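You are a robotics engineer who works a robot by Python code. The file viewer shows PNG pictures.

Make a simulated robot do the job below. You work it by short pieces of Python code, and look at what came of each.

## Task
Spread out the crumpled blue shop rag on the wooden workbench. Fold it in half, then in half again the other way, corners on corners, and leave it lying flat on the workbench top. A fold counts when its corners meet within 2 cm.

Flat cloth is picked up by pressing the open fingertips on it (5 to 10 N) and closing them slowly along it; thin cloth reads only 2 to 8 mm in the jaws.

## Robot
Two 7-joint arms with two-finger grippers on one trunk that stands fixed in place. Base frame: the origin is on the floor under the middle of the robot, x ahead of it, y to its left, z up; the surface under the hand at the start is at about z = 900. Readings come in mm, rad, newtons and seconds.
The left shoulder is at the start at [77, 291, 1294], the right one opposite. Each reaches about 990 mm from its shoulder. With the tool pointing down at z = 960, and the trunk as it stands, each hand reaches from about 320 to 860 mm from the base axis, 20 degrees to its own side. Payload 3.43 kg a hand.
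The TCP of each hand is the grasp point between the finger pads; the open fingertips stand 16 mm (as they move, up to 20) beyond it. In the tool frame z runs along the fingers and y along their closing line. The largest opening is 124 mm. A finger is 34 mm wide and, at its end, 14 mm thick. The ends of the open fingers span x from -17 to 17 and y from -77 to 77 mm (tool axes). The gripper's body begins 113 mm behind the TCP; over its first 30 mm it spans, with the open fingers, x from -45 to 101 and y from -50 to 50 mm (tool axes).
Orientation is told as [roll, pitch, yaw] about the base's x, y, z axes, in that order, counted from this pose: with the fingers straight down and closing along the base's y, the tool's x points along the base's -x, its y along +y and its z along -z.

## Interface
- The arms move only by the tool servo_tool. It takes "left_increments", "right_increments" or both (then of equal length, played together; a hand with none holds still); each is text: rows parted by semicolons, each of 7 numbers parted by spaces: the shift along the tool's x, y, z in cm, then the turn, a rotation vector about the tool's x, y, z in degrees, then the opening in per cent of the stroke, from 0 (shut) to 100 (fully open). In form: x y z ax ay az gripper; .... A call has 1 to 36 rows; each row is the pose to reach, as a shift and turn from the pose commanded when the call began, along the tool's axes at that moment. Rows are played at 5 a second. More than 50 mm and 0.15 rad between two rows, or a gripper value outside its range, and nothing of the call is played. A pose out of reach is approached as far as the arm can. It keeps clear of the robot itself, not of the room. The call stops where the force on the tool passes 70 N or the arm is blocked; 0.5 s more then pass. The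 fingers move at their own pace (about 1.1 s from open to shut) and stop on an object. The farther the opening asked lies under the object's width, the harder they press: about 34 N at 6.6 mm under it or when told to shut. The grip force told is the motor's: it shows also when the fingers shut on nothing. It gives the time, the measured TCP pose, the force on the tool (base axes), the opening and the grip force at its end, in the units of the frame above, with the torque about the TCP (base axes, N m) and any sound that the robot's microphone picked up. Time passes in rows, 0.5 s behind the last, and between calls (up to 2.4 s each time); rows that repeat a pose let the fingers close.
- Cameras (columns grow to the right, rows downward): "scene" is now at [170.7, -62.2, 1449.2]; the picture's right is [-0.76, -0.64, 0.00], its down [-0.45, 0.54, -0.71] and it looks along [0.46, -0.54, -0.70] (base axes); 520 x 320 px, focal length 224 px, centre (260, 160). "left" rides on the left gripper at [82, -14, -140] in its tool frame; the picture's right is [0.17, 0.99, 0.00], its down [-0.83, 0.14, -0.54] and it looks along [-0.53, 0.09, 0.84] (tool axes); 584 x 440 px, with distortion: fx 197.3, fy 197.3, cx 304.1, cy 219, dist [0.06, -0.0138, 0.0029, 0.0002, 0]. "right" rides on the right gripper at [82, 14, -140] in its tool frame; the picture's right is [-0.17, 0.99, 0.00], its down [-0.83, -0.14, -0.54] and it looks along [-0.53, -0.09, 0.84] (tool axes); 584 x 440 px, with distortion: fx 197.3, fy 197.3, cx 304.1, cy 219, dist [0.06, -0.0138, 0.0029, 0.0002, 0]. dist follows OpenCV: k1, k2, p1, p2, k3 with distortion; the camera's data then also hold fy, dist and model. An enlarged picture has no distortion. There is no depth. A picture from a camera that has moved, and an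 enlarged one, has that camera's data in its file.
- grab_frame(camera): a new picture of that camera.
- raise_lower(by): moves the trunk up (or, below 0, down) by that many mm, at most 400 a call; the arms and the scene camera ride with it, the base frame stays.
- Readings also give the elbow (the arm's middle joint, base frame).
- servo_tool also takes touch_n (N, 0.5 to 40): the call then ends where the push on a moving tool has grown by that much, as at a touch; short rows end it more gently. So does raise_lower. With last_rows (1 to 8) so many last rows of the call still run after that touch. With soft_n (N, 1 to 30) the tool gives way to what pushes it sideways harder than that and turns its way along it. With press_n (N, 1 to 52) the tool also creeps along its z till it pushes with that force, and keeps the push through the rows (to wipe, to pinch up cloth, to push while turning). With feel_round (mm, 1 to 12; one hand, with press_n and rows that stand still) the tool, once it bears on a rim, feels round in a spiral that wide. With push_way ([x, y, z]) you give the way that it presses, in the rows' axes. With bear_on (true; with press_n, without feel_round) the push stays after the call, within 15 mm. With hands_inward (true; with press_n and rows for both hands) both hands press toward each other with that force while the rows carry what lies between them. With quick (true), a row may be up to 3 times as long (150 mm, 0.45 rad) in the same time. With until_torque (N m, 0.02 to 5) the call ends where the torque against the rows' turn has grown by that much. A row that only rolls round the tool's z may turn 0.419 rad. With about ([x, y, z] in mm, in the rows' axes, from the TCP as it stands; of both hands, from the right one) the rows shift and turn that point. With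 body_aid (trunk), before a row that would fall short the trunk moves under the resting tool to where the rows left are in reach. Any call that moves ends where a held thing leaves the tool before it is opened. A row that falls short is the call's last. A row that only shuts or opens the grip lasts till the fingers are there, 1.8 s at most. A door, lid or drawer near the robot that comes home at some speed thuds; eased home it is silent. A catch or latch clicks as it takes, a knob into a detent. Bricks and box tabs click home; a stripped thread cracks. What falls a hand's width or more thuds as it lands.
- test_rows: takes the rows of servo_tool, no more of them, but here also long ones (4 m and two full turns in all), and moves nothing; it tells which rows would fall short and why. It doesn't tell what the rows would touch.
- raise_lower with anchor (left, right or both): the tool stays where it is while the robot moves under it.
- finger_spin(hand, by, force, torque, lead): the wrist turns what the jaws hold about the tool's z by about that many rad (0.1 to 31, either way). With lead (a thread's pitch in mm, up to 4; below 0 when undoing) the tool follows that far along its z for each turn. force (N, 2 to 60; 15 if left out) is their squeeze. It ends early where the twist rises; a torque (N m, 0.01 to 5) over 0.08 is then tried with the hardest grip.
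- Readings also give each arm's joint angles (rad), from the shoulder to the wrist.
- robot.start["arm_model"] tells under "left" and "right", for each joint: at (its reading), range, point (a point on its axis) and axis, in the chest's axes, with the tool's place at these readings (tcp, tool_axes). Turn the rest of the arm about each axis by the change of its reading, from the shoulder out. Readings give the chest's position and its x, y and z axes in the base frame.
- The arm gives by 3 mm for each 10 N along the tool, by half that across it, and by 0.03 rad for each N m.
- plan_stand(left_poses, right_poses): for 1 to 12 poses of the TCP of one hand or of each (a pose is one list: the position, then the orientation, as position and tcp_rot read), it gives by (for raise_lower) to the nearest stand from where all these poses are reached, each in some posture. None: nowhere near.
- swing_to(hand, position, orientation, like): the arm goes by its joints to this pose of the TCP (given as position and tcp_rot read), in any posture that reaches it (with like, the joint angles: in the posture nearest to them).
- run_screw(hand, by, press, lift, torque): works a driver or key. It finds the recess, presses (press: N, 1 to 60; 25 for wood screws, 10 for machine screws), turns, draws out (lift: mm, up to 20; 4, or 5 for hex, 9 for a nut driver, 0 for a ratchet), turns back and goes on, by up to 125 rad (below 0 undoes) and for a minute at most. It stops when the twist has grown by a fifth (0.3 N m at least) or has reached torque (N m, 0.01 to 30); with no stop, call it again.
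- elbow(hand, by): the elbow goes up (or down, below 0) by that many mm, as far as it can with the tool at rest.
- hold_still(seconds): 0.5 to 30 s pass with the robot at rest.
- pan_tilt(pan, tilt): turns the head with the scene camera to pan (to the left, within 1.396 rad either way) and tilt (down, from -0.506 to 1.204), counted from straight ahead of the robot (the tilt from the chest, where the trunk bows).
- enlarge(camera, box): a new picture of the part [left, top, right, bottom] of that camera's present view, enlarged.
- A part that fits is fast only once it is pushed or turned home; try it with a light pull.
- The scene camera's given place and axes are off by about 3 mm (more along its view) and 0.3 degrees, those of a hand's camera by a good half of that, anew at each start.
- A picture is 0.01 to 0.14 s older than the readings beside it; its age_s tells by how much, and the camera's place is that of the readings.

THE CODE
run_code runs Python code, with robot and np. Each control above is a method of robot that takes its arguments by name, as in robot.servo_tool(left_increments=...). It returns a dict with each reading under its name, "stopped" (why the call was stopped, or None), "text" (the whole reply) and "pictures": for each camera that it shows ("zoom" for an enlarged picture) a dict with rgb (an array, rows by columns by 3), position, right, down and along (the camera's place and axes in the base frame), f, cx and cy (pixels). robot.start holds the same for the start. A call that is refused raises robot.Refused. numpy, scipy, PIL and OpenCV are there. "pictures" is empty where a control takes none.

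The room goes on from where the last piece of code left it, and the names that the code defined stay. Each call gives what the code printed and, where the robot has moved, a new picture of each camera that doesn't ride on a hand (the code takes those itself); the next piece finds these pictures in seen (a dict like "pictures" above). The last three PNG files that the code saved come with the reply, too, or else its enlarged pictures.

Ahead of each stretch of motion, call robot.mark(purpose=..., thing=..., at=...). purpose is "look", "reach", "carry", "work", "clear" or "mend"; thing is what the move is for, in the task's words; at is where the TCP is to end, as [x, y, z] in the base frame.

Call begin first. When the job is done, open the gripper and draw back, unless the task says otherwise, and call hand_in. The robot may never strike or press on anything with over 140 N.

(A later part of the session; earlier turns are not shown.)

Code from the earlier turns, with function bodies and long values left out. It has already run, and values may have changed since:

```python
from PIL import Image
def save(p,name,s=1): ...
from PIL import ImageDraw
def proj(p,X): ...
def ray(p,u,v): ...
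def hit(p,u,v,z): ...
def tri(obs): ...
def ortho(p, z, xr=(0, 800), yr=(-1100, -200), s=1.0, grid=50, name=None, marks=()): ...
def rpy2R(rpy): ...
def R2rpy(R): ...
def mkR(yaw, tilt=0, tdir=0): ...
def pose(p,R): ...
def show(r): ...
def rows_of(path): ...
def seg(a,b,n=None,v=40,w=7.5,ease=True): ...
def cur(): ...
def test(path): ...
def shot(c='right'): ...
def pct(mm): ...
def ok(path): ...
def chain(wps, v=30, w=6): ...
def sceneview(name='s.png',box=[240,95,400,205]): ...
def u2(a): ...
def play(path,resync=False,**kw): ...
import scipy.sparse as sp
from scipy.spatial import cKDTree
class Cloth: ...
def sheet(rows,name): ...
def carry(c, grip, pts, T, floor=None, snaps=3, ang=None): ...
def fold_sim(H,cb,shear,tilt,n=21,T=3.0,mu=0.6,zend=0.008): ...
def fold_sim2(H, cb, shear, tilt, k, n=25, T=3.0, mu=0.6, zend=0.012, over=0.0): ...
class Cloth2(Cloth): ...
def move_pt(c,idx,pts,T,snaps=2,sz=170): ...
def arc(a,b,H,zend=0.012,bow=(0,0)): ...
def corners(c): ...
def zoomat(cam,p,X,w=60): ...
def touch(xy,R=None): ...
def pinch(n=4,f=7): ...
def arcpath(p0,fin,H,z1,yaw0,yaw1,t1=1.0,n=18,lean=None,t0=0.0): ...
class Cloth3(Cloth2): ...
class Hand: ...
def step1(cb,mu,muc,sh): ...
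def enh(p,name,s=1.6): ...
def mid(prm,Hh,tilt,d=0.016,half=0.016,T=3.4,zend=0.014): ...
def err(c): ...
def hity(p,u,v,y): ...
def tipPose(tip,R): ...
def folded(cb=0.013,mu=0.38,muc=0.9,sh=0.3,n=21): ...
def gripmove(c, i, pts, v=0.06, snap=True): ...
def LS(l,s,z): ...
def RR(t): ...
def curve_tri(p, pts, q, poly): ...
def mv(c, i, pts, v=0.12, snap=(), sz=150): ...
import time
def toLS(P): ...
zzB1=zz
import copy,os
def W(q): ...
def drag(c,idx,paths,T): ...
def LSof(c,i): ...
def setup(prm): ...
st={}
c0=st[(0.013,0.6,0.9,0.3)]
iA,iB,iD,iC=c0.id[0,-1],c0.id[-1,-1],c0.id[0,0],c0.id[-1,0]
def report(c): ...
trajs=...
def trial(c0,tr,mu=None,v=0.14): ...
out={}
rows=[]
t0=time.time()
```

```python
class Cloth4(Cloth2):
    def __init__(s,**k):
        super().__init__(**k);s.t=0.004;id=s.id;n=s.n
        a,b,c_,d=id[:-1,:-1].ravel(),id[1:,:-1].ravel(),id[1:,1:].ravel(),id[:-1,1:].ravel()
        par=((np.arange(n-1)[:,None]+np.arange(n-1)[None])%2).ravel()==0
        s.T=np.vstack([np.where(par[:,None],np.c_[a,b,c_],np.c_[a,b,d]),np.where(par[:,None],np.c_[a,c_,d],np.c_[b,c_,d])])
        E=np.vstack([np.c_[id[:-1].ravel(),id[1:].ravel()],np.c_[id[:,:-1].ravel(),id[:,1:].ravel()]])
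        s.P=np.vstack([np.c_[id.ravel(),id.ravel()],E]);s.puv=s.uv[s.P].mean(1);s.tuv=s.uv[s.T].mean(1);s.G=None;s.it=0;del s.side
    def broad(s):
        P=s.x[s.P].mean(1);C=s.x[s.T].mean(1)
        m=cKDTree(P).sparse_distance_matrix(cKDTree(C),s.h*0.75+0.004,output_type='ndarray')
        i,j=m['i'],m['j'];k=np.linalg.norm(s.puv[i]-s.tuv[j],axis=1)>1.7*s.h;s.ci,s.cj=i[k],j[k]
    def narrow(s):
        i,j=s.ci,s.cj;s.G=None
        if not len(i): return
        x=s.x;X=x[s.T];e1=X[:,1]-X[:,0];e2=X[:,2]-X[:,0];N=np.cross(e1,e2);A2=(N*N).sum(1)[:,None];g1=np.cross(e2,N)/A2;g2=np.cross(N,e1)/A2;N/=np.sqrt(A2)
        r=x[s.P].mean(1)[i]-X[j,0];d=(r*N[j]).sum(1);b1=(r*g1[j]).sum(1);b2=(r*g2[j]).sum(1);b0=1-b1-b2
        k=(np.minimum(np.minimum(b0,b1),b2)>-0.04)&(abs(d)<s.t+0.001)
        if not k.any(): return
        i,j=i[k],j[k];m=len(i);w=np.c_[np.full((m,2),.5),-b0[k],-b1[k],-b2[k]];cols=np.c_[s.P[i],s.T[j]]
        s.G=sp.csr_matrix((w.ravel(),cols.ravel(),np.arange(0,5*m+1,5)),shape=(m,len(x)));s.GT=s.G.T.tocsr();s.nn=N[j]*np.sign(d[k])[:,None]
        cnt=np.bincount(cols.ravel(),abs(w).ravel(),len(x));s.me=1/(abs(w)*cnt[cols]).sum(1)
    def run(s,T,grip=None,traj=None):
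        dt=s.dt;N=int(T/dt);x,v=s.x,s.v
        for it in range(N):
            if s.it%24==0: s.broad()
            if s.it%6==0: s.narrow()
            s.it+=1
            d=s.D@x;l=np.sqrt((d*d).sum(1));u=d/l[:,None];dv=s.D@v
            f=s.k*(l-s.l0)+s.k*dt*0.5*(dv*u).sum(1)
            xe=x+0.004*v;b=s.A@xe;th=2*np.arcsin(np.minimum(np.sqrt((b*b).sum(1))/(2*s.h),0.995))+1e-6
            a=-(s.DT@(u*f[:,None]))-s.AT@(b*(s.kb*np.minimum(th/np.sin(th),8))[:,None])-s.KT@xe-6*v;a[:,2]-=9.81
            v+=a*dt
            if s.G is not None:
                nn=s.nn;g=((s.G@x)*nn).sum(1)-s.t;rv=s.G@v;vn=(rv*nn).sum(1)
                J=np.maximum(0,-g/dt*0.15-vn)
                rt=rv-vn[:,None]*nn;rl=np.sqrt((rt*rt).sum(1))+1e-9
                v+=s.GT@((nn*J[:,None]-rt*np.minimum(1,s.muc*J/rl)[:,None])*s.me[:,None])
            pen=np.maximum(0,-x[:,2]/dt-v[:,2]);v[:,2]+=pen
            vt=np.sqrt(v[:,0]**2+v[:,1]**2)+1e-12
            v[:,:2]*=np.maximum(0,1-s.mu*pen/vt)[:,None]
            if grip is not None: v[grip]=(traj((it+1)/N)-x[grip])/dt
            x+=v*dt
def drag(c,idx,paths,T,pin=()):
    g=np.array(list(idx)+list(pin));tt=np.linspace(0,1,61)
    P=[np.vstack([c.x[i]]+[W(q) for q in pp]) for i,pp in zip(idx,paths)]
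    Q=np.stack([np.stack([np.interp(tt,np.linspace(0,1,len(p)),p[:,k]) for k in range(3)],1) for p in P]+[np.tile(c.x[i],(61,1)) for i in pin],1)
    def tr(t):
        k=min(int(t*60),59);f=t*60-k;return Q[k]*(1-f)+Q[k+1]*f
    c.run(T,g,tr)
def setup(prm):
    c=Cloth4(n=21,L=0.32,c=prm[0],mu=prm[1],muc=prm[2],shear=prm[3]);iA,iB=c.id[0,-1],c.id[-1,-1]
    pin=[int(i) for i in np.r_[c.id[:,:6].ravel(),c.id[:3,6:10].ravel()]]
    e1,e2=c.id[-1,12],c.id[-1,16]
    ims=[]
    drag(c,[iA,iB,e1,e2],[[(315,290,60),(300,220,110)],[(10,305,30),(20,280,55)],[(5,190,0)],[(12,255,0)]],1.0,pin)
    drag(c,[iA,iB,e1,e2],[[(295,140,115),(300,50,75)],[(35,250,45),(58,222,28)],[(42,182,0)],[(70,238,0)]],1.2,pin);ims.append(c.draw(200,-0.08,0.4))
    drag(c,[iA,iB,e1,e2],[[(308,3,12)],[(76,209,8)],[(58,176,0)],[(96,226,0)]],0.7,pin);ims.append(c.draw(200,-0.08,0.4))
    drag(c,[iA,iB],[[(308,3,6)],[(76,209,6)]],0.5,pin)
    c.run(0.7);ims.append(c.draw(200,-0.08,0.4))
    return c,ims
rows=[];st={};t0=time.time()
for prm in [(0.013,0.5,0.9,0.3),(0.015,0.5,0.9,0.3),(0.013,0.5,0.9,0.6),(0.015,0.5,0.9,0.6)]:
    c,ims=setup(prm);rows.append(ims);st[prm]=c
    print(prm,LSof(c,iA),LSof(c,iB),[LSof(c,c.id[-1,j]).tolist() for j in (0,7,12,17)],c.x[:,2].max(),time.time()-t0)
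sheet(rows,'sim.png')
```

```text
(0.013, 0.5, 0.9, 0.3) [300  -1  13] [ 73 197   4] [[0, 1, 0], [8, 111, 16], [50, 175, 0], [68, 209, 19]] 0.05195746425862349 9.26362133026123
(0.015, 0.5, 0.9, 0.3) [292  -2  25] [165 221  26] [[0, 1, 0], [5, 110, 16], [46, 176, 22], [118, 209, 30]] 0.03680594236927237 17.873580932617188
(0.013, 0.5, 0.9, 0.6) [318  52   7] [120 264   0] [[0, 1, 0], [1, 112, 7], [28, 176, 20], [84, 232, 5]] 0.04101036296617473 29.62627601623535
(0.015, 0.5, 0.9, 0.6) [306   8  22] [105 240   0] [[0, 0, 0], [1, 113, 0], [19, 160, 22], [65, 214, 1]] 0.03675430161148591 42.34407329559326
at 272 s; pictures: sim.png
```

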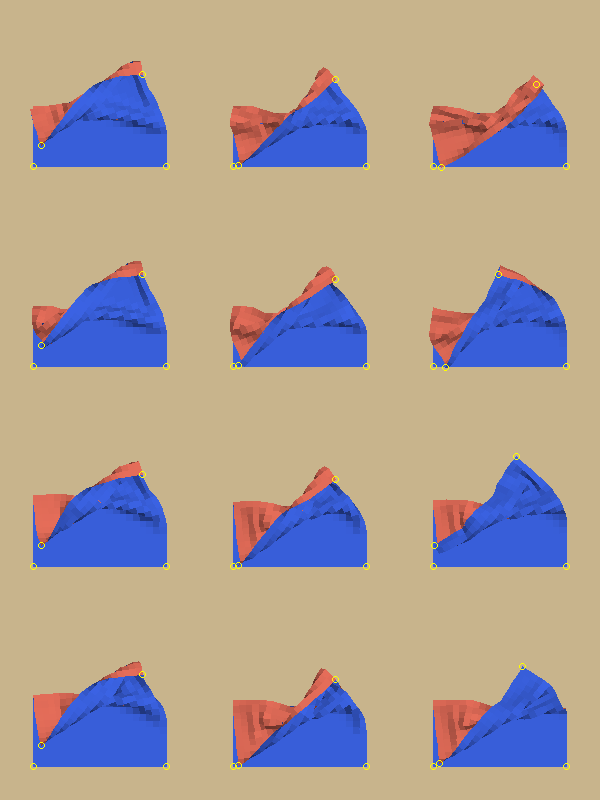

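```python
c0=st[(0.013,0.5,0.9,0.3)]
rows=[];t0=time.time();out={}
trajs2=dict(low=trajs['low'],mid=trajs['mid'],high=trajs['high'],
  R1=[(70,215,70),(40,270,90),(-5,320,30),(-5,260,80),(0,160,125),(0,60,95),(0,0,8)],
  R2=[(60,200,110),(10,200,140),(-15,180,140),(-5,100,125),(0,40,80),(0,0,8)],
  R3=[(50,215,70),(0,235,80),(-25,240,85),(-10,160,125),(0,60,95),(0,0,8)])
for k,tr in trajs2.items():
    c,ims=trial(c0,tr,0.5);rows.append(ims);out[k]=c;print(k,report(c),round(time.time()-t0))
sheet(rows,'sim.png')
```

```text
low {'AD': 4, 'BC': 9, 'mid': 13, 'emax': 14, 'zmax': 29, 'zlow': 15, 'D': [320, 0], 'C': [0, 1], 'Ff': [7, 69, 5], 'Fn': [321, 119, 4]} 9
mid {'AD': 6, 'BC': 9, 'mid': 11, 'emax': 14, 'zmax': 23, 'zlow': 0, 'D': [320, 0], 'C': [0, 1], 'Ff': [0, 97, 4], 'Fn': [320, 106, 4]} 21
high {'AD': 6, 'BC': 7, 'mid': 11, 'emax': 12, 'zmax': 23, 'zlow': 0, 'D': [320, 0], 'C': [0, 1], 'Ff': [0, 97, 4], 'Fn': [319, 106, 4]} 35
R1 {'AD': 72, 'BC': 27, 'mid': 65, 'emax': 72, 'zmax': 52, 'zlow': 0, 'D': [319, 18], 'C': [0, -15], 'Ff': [-17, 144, 0], 'Fn': [299, 167, 20]} 49
R2 {'AD': 83, 'BC': 17, 'mid': 123, 'emax': 123, 'zmax': 46, 'zlow': 0, 'D': [317, 13], 'C': [-3, -7], 'Ff': [-12, 153, 0], 'Fn': [304, 142, 17]} 57
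R3 {'AD': 72, 'BC': 32, 'mid': 119, 'emax': 119, 'zmax': 47, 'zlow': 0, 'D': [317, 21], 'C': [-2, -13], 'Ff': [-18, 146, 1], 'Fn': [298, 176, 13]} 65
at 272 s; pictures: sim.png
```

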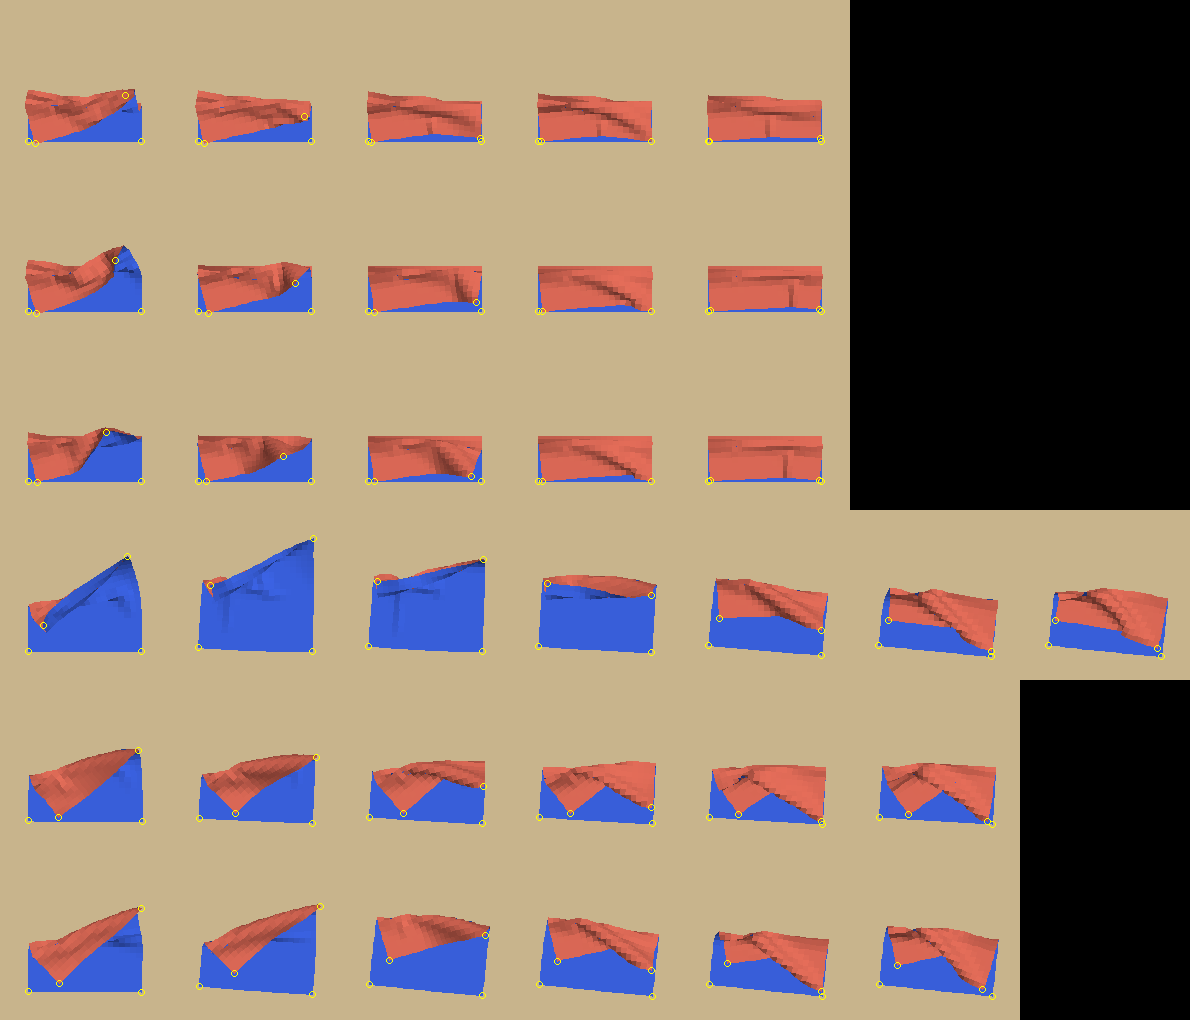

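```python
def prof(c,ax=None):
    # side profiles at near edge, middle and far edge
    I=Image.new('RGB',(170,170),(255,255,255));D=ImageDraw.Draw(I);X=c.x.reshape(21,21,3)*1000
    for k,i in enumerate((0,5,10,15,20)):
        D.line([(10+p[1]*0.8,30+k*33-p[2]*0.8) for p in X[i]],fill=(0,0,0))
    return I
def finishA(c,H,v=0.14):
    c=copy.deepcopy(c);a=LSof(c,iA);d=LSof(c,iD)
    tr=[(a[0]+(d[0]-a[0])*0.15,a[1]+(d[1]-a[1])*0.1,H*0.7),(a[0]+(d[0]-a[0])*0.5,a[1]+(d[1]-a[1])*0.45,H),(d[0]-3,d[1]+10,H*0.5),(d[0],d[1],8)]
    ims=mv(c,iA,tr,v=v,snap=(1,3),sz=170);c.run(0.6);ims+=[c.draw(170,-0.08,0.4),prof(c)];return c,ims
rows=[];t0=time.time()
for k in ('R1','R2','R3'):
    row=[]
    for H in (50,100):
        c,ims=finishA(out[k],H);row+=ims;print(k,H,report(c),round(time.time()-t0))
    rows.append(row)
rows.append([prof(c0)]+[prof(out[k]) for k in out])
sheet(rows,'sim.png')
```

```text
R1 50 {'AD': 14, 'BC': 24, 'mid': 18, 'emax': 24, 'zmax': 15, 'zlow': 0, 'D': [318, 10], 'C': [-1, -14], 'Ff': [-11, 146, 0], 'Fn': [308, 169, 0]} 5
R1 100 {'AD': 20, 'BC': 23, 'mid': 22, 'emax': 23, 'zmax': 15, 'zlow': 0, 'D': [320, 4], 'C': [1, -12], 'Ff': [-6, 148, 0], 'Fn': [314, 164, 0]} 10
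R2 50 {'AD': 9, 'BC': 17, 'mid': 23, 'emax': 48, 'zmax': 34, 'zlow': 0, 'D': [317, 12], 'C': [-3, -7], 'Ff': [-11, 153, 1], 'Fn': [309, 143, 10]} 14
R2 100 {'AD': 0, 'BC': 1, 'mid': 1, 'emax': 1, 'zmax': 5, 'zlow': 0, 'D': [317, 12], 'C': [-3, -7], 'Ff': [-11, 153, 0], 'Fn': [308, 172, 0]} 20
R3 50 {'AD': 15, 'BC': 23, 'mid': 37, 'emax': 59, 'zmax': 35, 'zlow': 0, 'D': [317, 9], 'C': [-3, -10], 'Ff': [-11, 150, 0], 'Fn': [309, 168, 0]} 24
R3 100 {'AD': 2, 'BC': 8, 'mid': 8, 'emax': 18, 'zmax': 18, 'zlow': 0, 'D': [317, 17], 'C': [-2, -12], 'Ff': [-15, 148, 0], 'Fn': [304, 176, 0]} 31
at 272 s; pictures: sim.png
```

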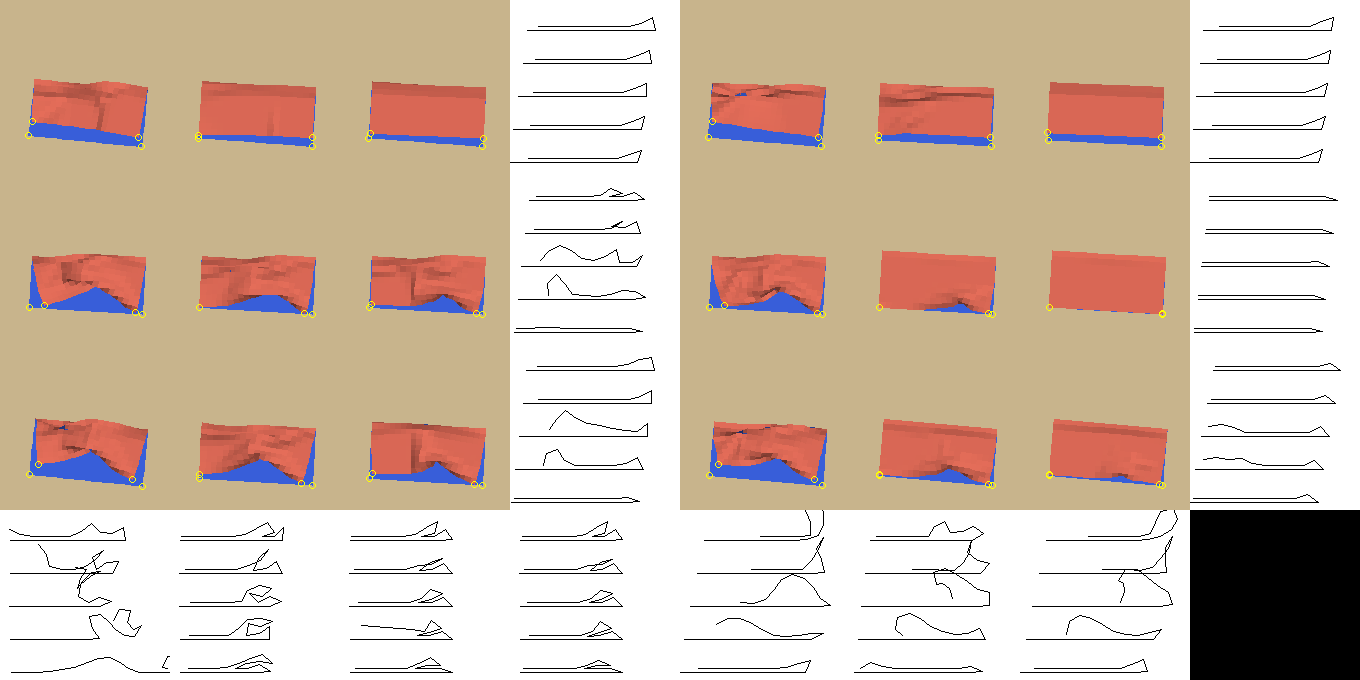

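```python
Bh=hit(zzB1,462/1.5,317/1.5,910);print(Bh)
b=u2(261.5);RB=mkR(171.5)
xy=Bh[:2]-8*b
robot.mark(purpose='reach',thing='blue shop rag: far corner B',at=[float(xy[0]),float(xy[1]),926.])
r=play(seg(cur(),(np.r_[xy,946],RB,pct(50)),v=18))
pr=shot('right');save(pr,'r.png',2);pB2=pr
zz=zoomat('right',pr,(463,-820,915),w=170);save(zz,'z.png',1.5);zzB2=zz
print(proj(zz,Bh)*1.5)
```

```text
[ 462.74137022 -829.05394271  910.        ]
t 273.0 pos [462.5, -821.0, 945.6] rot [ 1.000e-01 -3.000e-01  1.714e+02] F [-0.5, 0.0, -0.3] open 49.9 grip 0.1 stopped None
  q [-0.473, 2.19, -0.208, 1.07, -0.445, 0.812, -1.115] elbow [273.5, -608.1, 1396.1] chest [60.2, -0.5, 1302.4]
   ["right joints allow a turn about the tool's z of: [4.887, -3.316]"]
[485.08523108 308.09122873]
at 273 s; pictures: scene, r.png, z.png
```

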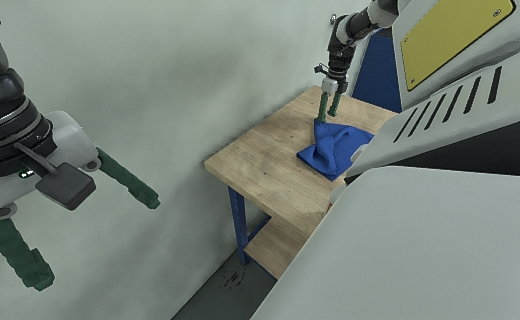

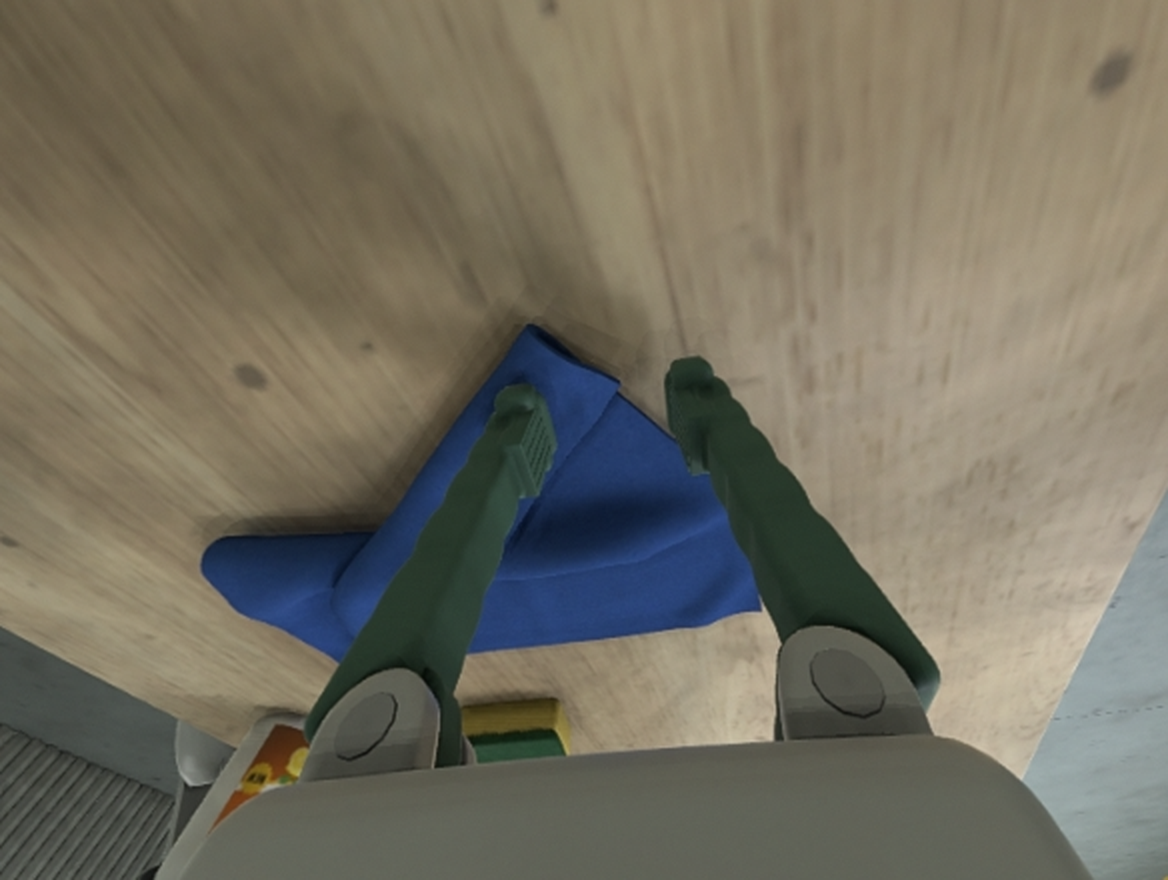

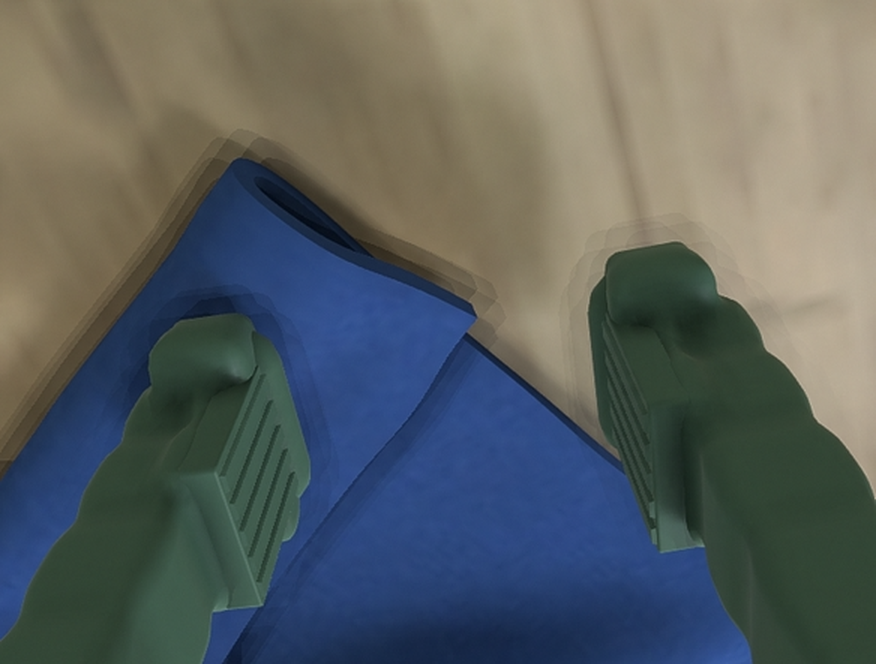

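```python
Bh=hit(zzB2,476/1.5,317/1.5,910);print(Bh)
xy=Bh[:2]-7*b
p,R,g=cur()
path=seg(cur(),(np.r_[xy,932],R,g),n=2,ease=False)+seg((np.r_[xy,932],R,g),(np.r_[xy,922],R,g),n=4,ease=False)
r=play(path,touch_n=2)
pr=shot('right')
zz=zoomat('right',pr,(463,-820,912),w=150);save(zz,'z.png',1.5)
```

```text
[ 461.54972218 -826.93876011  910.        ]
t 275.0 pos [460.9, -818.2, 925.4] rot [-1.000e-01 -2.000e-01  1.714e+02] F [0.0, -1.2, 1.6] open 49.9 grip 0.0 stopped stopped in row 6 (right hand): the force on the tool changed by as much as was asked; the commanded pose now lies on the row's line, as far along as the tool got
  q [-0.52, 2.178, -0.178, 1.066, -0.422, 0.789, -1.1] elbow [273.0, -609.9, 1382.8] chest [59.9, -0.1, 1302.4]
   ["right joints allow a turn about the tool's z of: [4.887, -3.316]", "stopped in row 6 (right hand): the force on the tool changed by as much as was asked; the commanded pose now lies on the row's line, as far along as the tool got"]
at 275 s; pictures: scene, z.png
```

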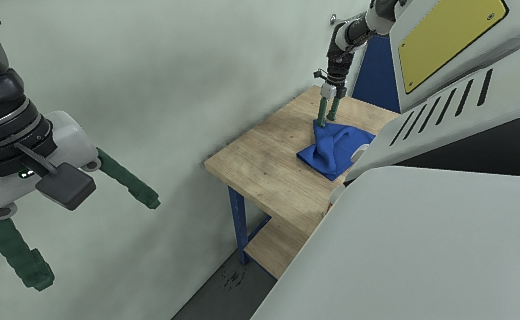

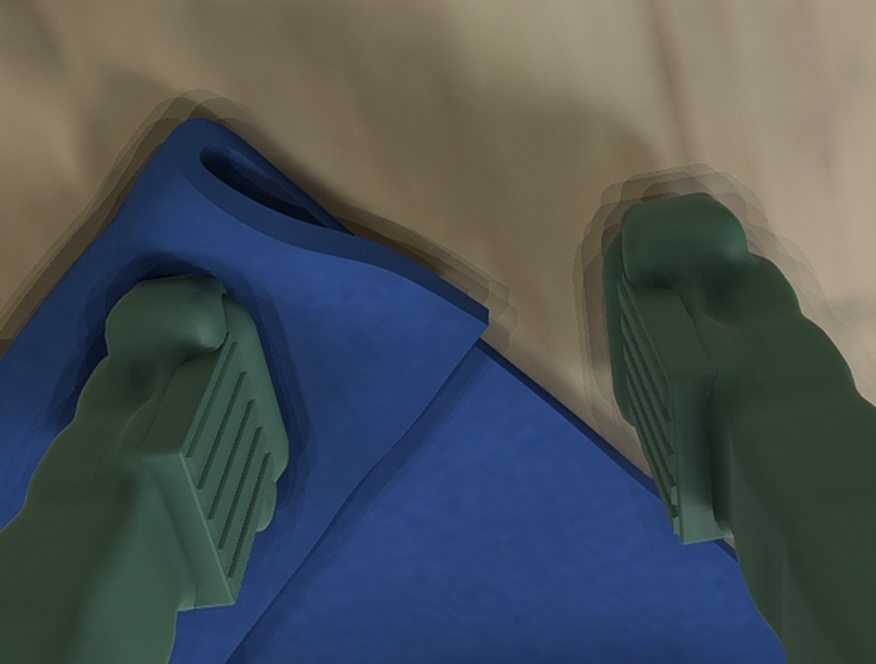

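```python
p,R,g=cur();pPin=p.copy();print(p)
def closeTo(op,n):
    q=pPin.copy();q[:2]-=b*(50-op)/2
    return play(seg(cur(),(q,R,pct(op)),n=n,ease=False))
r=closeTo(18,7)
pr=shot('right')
zz=zoomat('right',pr,(463,-808,912),w=130);save(zz,'z.png',1.5)
```

```text
[ 462.58438805 -820.01564906  924.92      ]
t 276.6 pos [461.9, -803.6, 926.2] rot [1.000e-01 2.000e-01 1.716e+02] F [-0.1, 0.1, 0.9] open 16.5 grip 0.2 stopped None
  q [-0.473, 2.182, -0.185, 1.141, -0.436, 0.735, -1.093] elbow [271.4, -607.6, 1393.1] chest [59.9, -0.2, 1302.4]
   ["right joints allow a turn about the tool's z of: [4.712, -3.316]"]
at 277 s; pictures: scene, z.png
```

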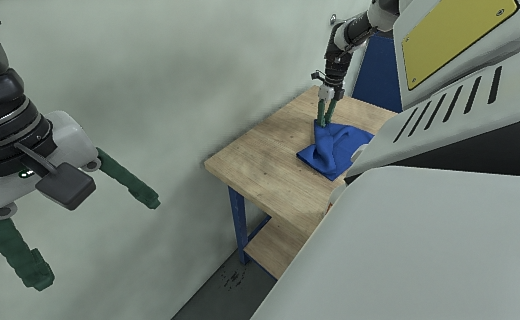

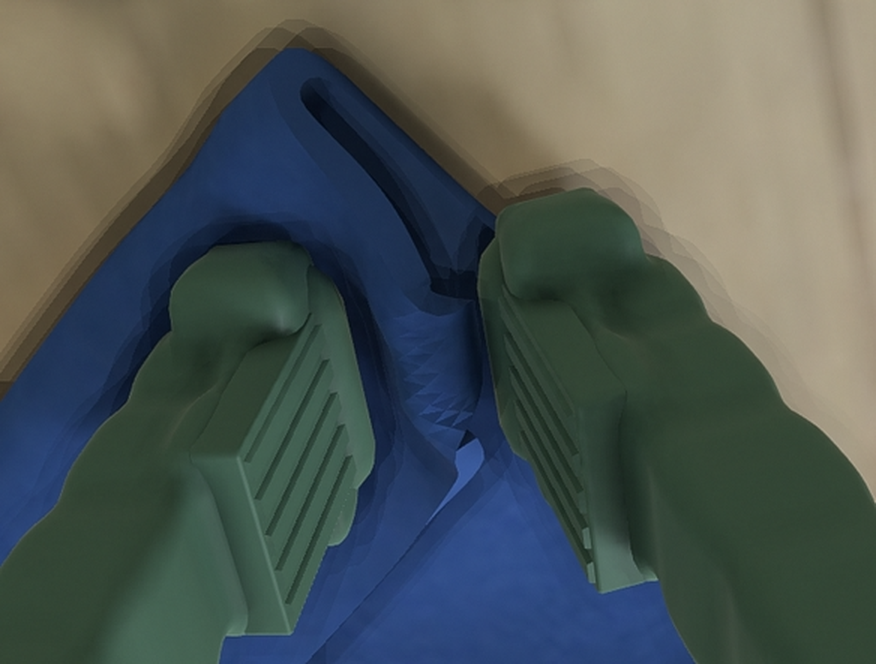

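```python
zz=zoomat('right',pr,(463,-808,912),w=60);save(zz,'z.png',1.7);enh(zz,'e.png',1.7)
```

```text
at 277 s; pictures: z.png, e.png
```

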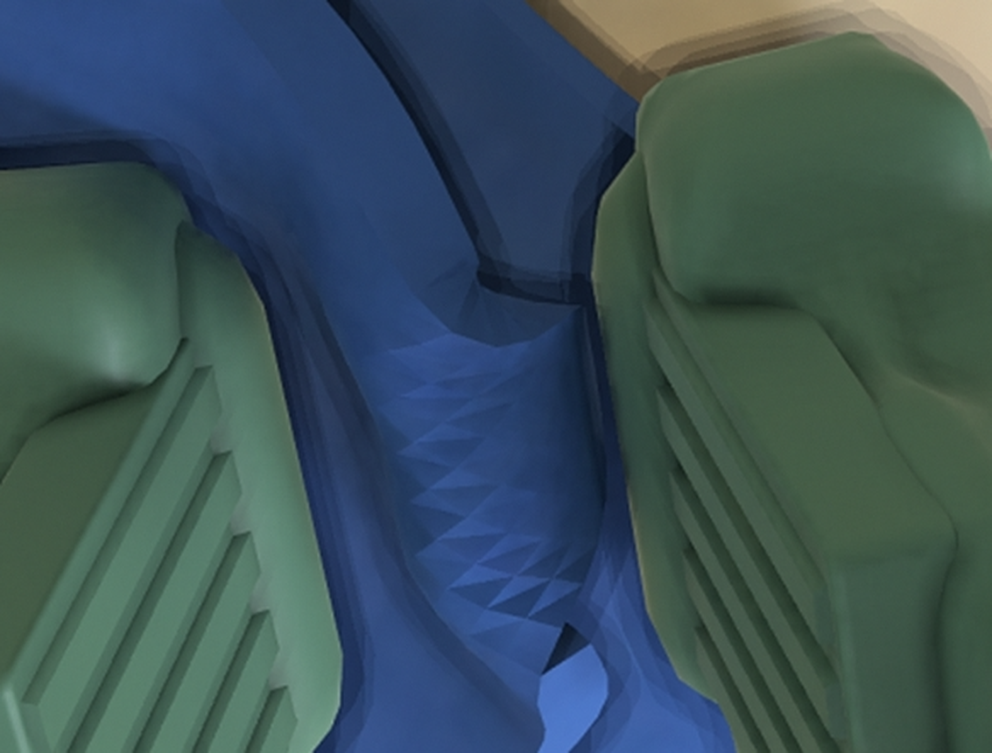

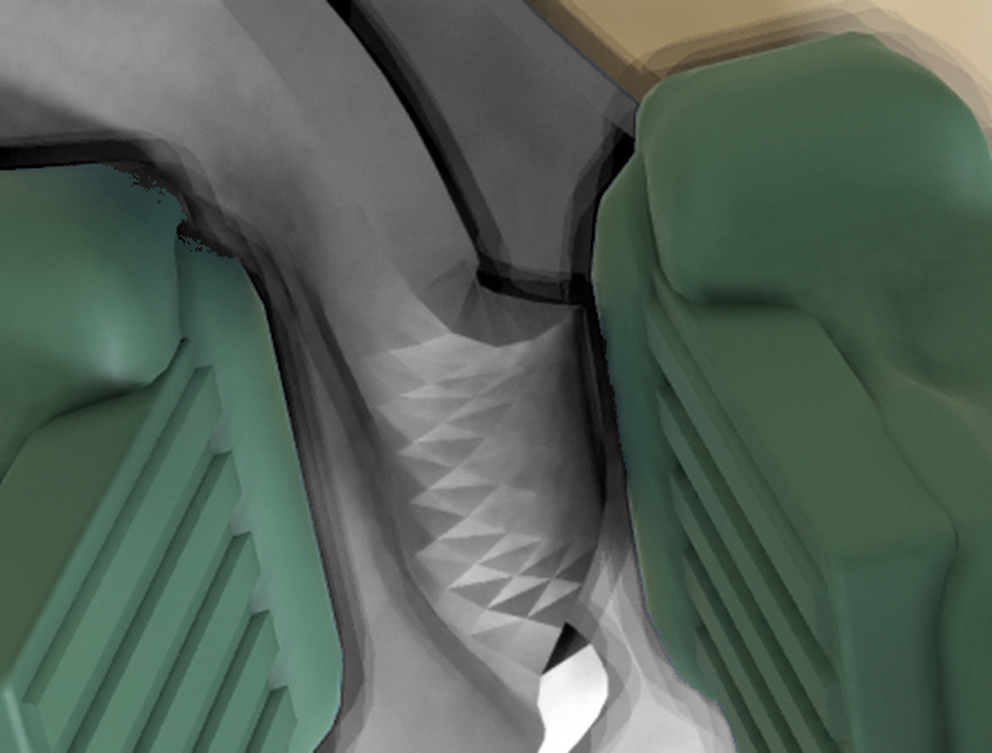

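```python
robot.mark(purpose='mend',thing='blue shop rag: free the curled tip',at=[float(v) for v in pPin])
r=closeTo(40,3)
pr=shot('right')
zz=zoomat('right',pr,(463,-812,912),w=130);save(zz,'z.png',1.5)
z=sceneview('s.png',[305,105,355,145])
```

```text
t 277.6 pos [461.3, -814.4, 925.9] rot [-1.000e-01  2.000e-01  1.717e+02] F [-0.7, 1.2, 1.3] open 39.5 grip 0.1 stopped None
  q [-0.501, 2.176, -0.183, 1.093, -0.421, 0.768, -1.101] elbow [268.7, -611.3, 1385.3] chest [60.0, -0.0, 1302.4]
   ["right joints allow a turn about the tool's z of: [4.887, -3.316]"]
at 278 s; pictures: scene, z.png, s.png
```

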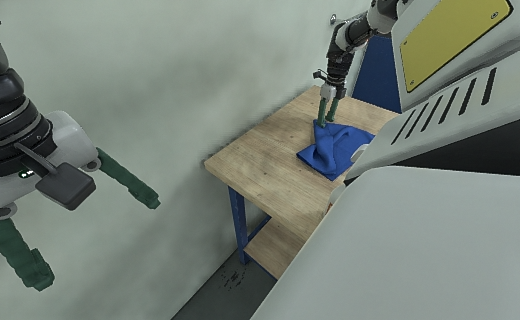

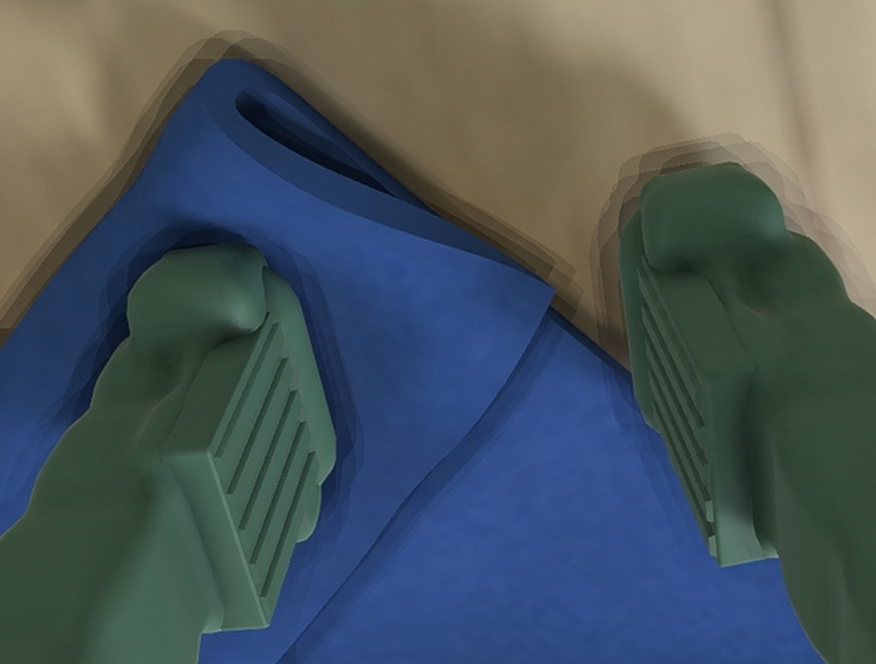

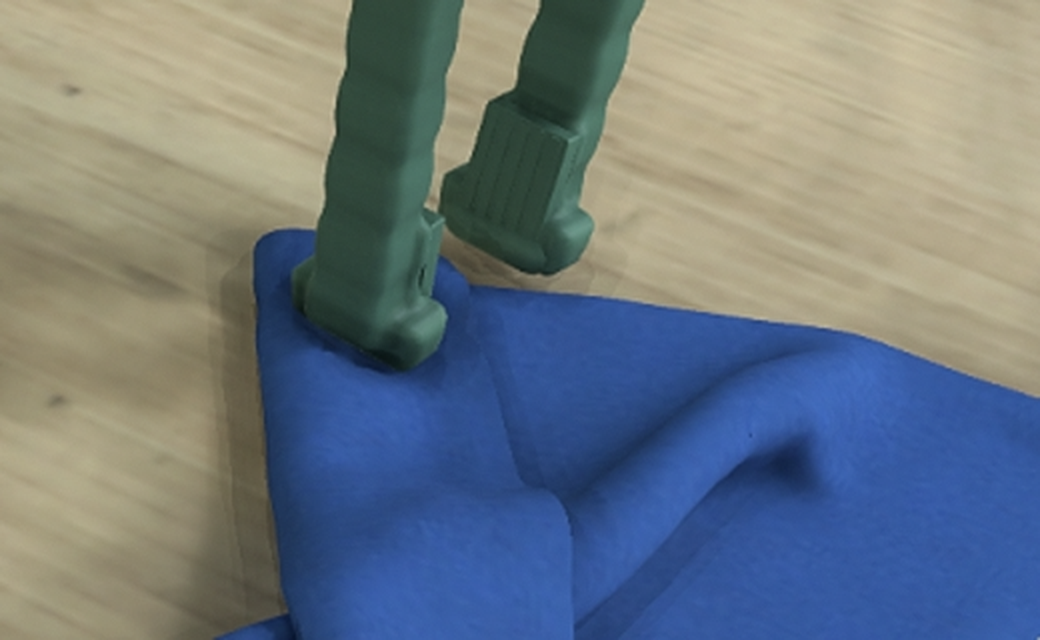

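```python
zs=sceneview('s.png',[310,110,360,180]);enh(zs,'e.png',2.4)
zz=robot.enlarge(camera='right',box=[150,180,370,346])['pictures']['zoom'];enh(zz,'z.png',1.8)
```

```text
at 278 s; pictures: s.png, e.png, z.png
```

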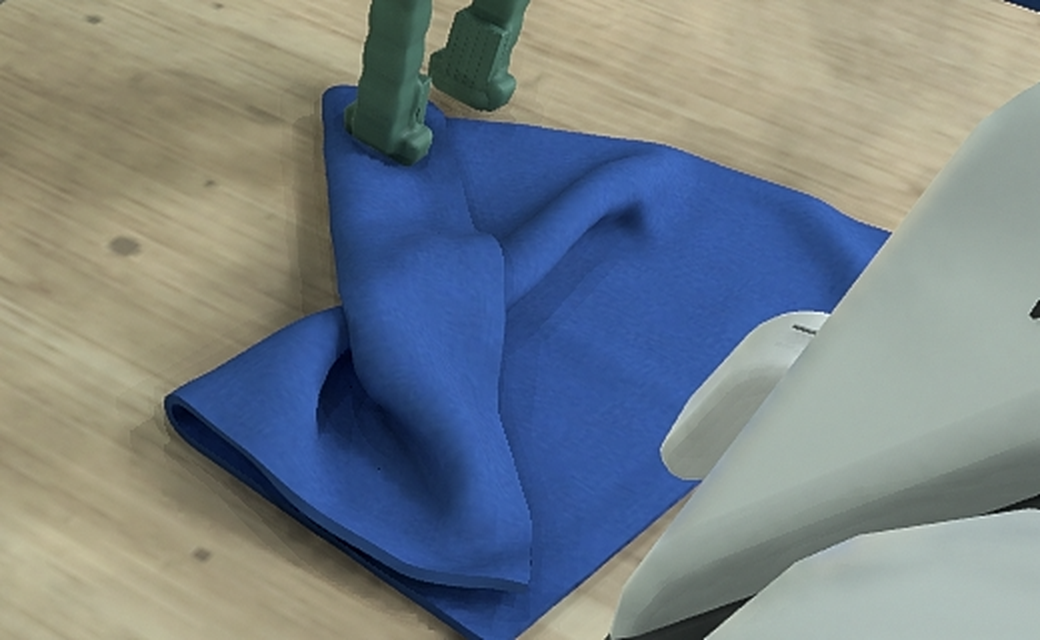

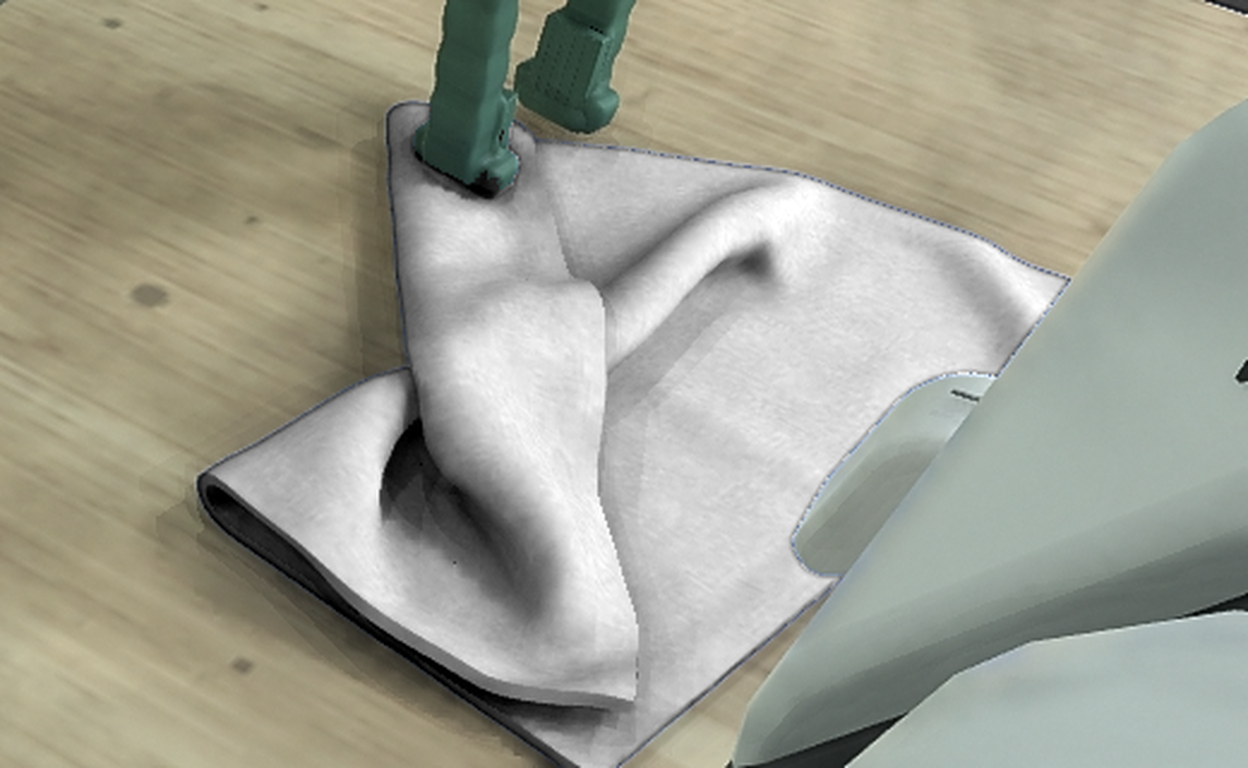

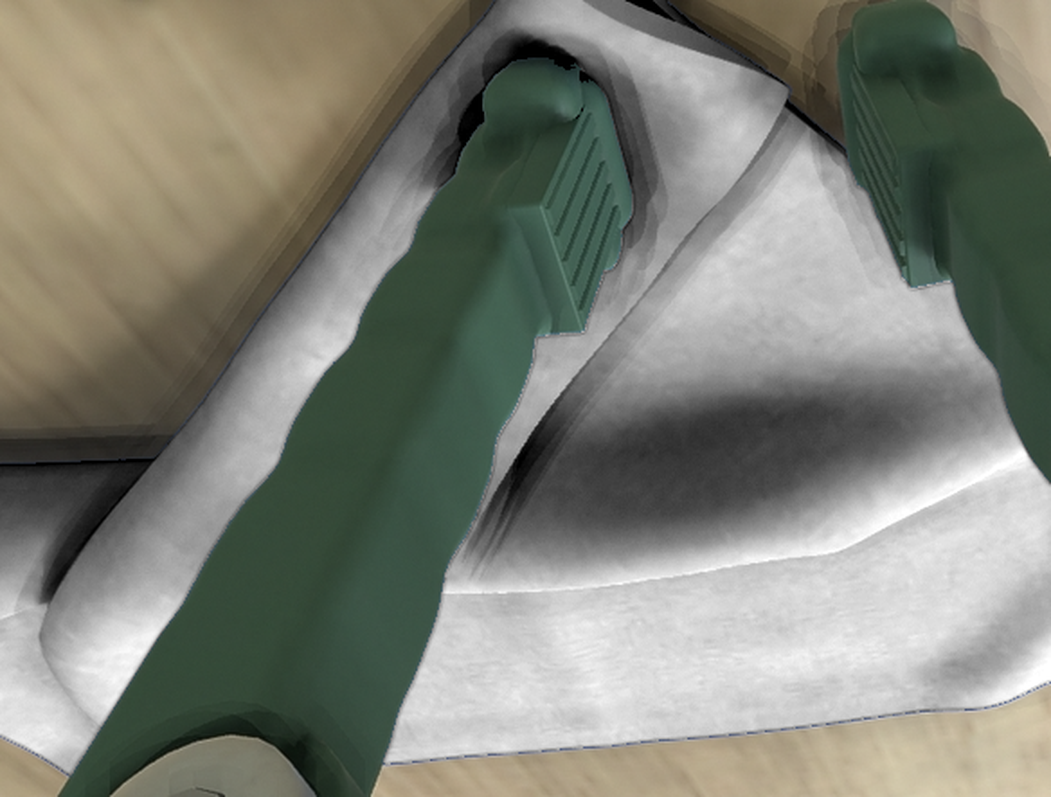

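```python
class Hold:
    # corner held with its exit 34 mm from the tip; phi = direction of the front finger in the model's x,y (x=320-l, y=s)
    def __init__(s,c,idx,loc): s.c=c;s.idx=np.array(idx);s.loc=np.array(loc)/1000
    def pos(s,q):
        l,ss,h,phi,tl=q;f=np.array([np.cos(np.radians(phi)),np.sin(np.radians(phi)),0]);t=np.array([-f[1],f[0],0]);up=np.array([0,0,1.])*np.cos(np.radians(tl))+f*np.sin(np.radians(tl))
        return W((l,ss,h))+s.loc[:,:1]*t+s.loc[:,1:]*up
    def take(s,q):
        a=s.c.x[s.idx].copy();b=s.pos(q);s.c.run(0.4,s.idx,lambda t:a+(b-a)*t);s.q=np.array(q,float)
    def go(s,pts,v=130,snap=(),sz=170):
        ims=[]
        for k,q in enumerate(pts):
            q=np.array(q,float);a=s.q;T=max(0.15,np.linalg.norm(q[:3]-a[:3])/v);s.c.run(T,s.idx,lambda t:s.pos(a+(q-a)*t));s.q=q
            if k in snap: ims.append(s.c.draw(sz,-0.08,0.4))
        return ims
def holdCorner(c,which):
    id=c.id
    i1,i2,i3=(id[19,18],id[18,19],id[19,19]) if which=='B' else (id[1,18],id[2,19],id[1,19])
    m=(c.x[i1]+c.x[i2])/2;d=c.x[i1]-c.x[i2];f=c.x[i3]-m;t=d[:2]/np.linalg.norm(d[:2]);fr=np.array([t[1],-t[0]]);sg=1
    want=np.array([1,-0.3]) if which=='B' else np.array([-1,-1])
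    if fr@want<0: fr=-fr;sg=-1
    H=Hold(c,[i1,i2,i3],[(11.3*sg,0),(-11.3*sg,0),(0,11.3)]);phi=np.degrees(np.arctan2(fr[1],fr[0]))
    H.take((320-m[0]*1000,m[1]*1000,max(6,m[2]*1000),phi,0));return H
def planR(c0,tr,mu=0.42,HA=90):
    c=copy.deepcopy(c0);c.mu=mu;H=holdCorner(c,'B')
    ims=H.go(tr[:-3],snap=(1,len(tr)-4));ims.append(prof(c));C=LSof(c,iC);D=LSof(c,iD);dd=(C[1]-D[1])/320
    H.go([(q[0]+C[0],q[1]+C[1],)+tuple(q[2:]) for q in tr[-3:]]);c.run(0.5);ims+=[c.draw(170,-0.08,0.4),prof(c)];r1=report(c)
    c2,im2=finishA(c,HA);return c,c2,ims+im2[2:],r1
fin=[(22,150,110,-30,0),(22,70,80,-42,0),(24,24,12,-45,0)]
tests=dict(a=[(95,222,45,0,0),(55,255,75,0,0),(20,270,60,0,-10),(20,225,95,-15,0)]+fin,
 b=[(95,222,45,0,0),(55,265,60,0,0),(22,298,25,0,-15),(20,250,80,-15,0)]+fin,
 c=[(95,215,60,0,0),(55,220,115,0,0),(15,225,115,0,0),(15,190,120,-15,0)]+fin)
rows=[];t0=time.time();o2={}
for k,tr in tests.items():
    c,c2,ims,r1=planR(c0,tr);rows.append(ims);o2[k]=(c,c2);print(k,r1,'\n  ',report(c2),round(time.time()-t0))
sheet(rows,'sim.png')
```

```text
a {'AD': 75, 'BC': 30, 'mid': 119, 'emax': 119, 'zmax': 49, 'zlow': 0, 'D': [309, 16], 'C': [-10, -2], 'Ff': [-20, 158, 0], 'Fn': [297, 165, 21]} 
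   {'AD': 20, 'BC': 15, 'mid': 20, 'emax': 29, 'zmax': 21, 'zlow': 0, 'D': [309, 7], 'C': [-11, 0], 'Ff': [-13, 160, 0], 'Fn': [306, 149, 16]} 20
b {'AD': 75, 'BC': 57, 'mid': 126, 'emax': 126, 'zmax': 47, 'zlow': 0, 'D': [300, 23], 'C': [-20, 9], 'Ff': [-28, 169, 1], 'Fn': [290, 181, 13]} 
   {'AD': 4, 'BC': 39, 'mid': 25, 'emax': 53, 'zmax': 34, 'zlow': 0, 'D': [299, 21], 'C': [-20, 9], 'Ff': [-26, 169, 0], 'Fn': [294, 181, 0]} 43
c {'AD': 113, 'BC': 14, 'mid': 116, 'emax': 138, 'zmax': 48, 'zlow': 0, 'D': [309, 23], 'C': [-11, 0], 'Ff': [-22, 159, 4], 'Fn': [294, 151, 18]} 
   {'AD': 2, 'BC': 2, 'mid': 3, 'emax': 3, 'zmax': 8, 'zlow': 0, 'D': [309, 23], 'C': [-11, 0], 'Ff': [-21, 159, 0], 'Fn': [298, 182, 0]} 61
at 278 s; pictures: sim.png
```

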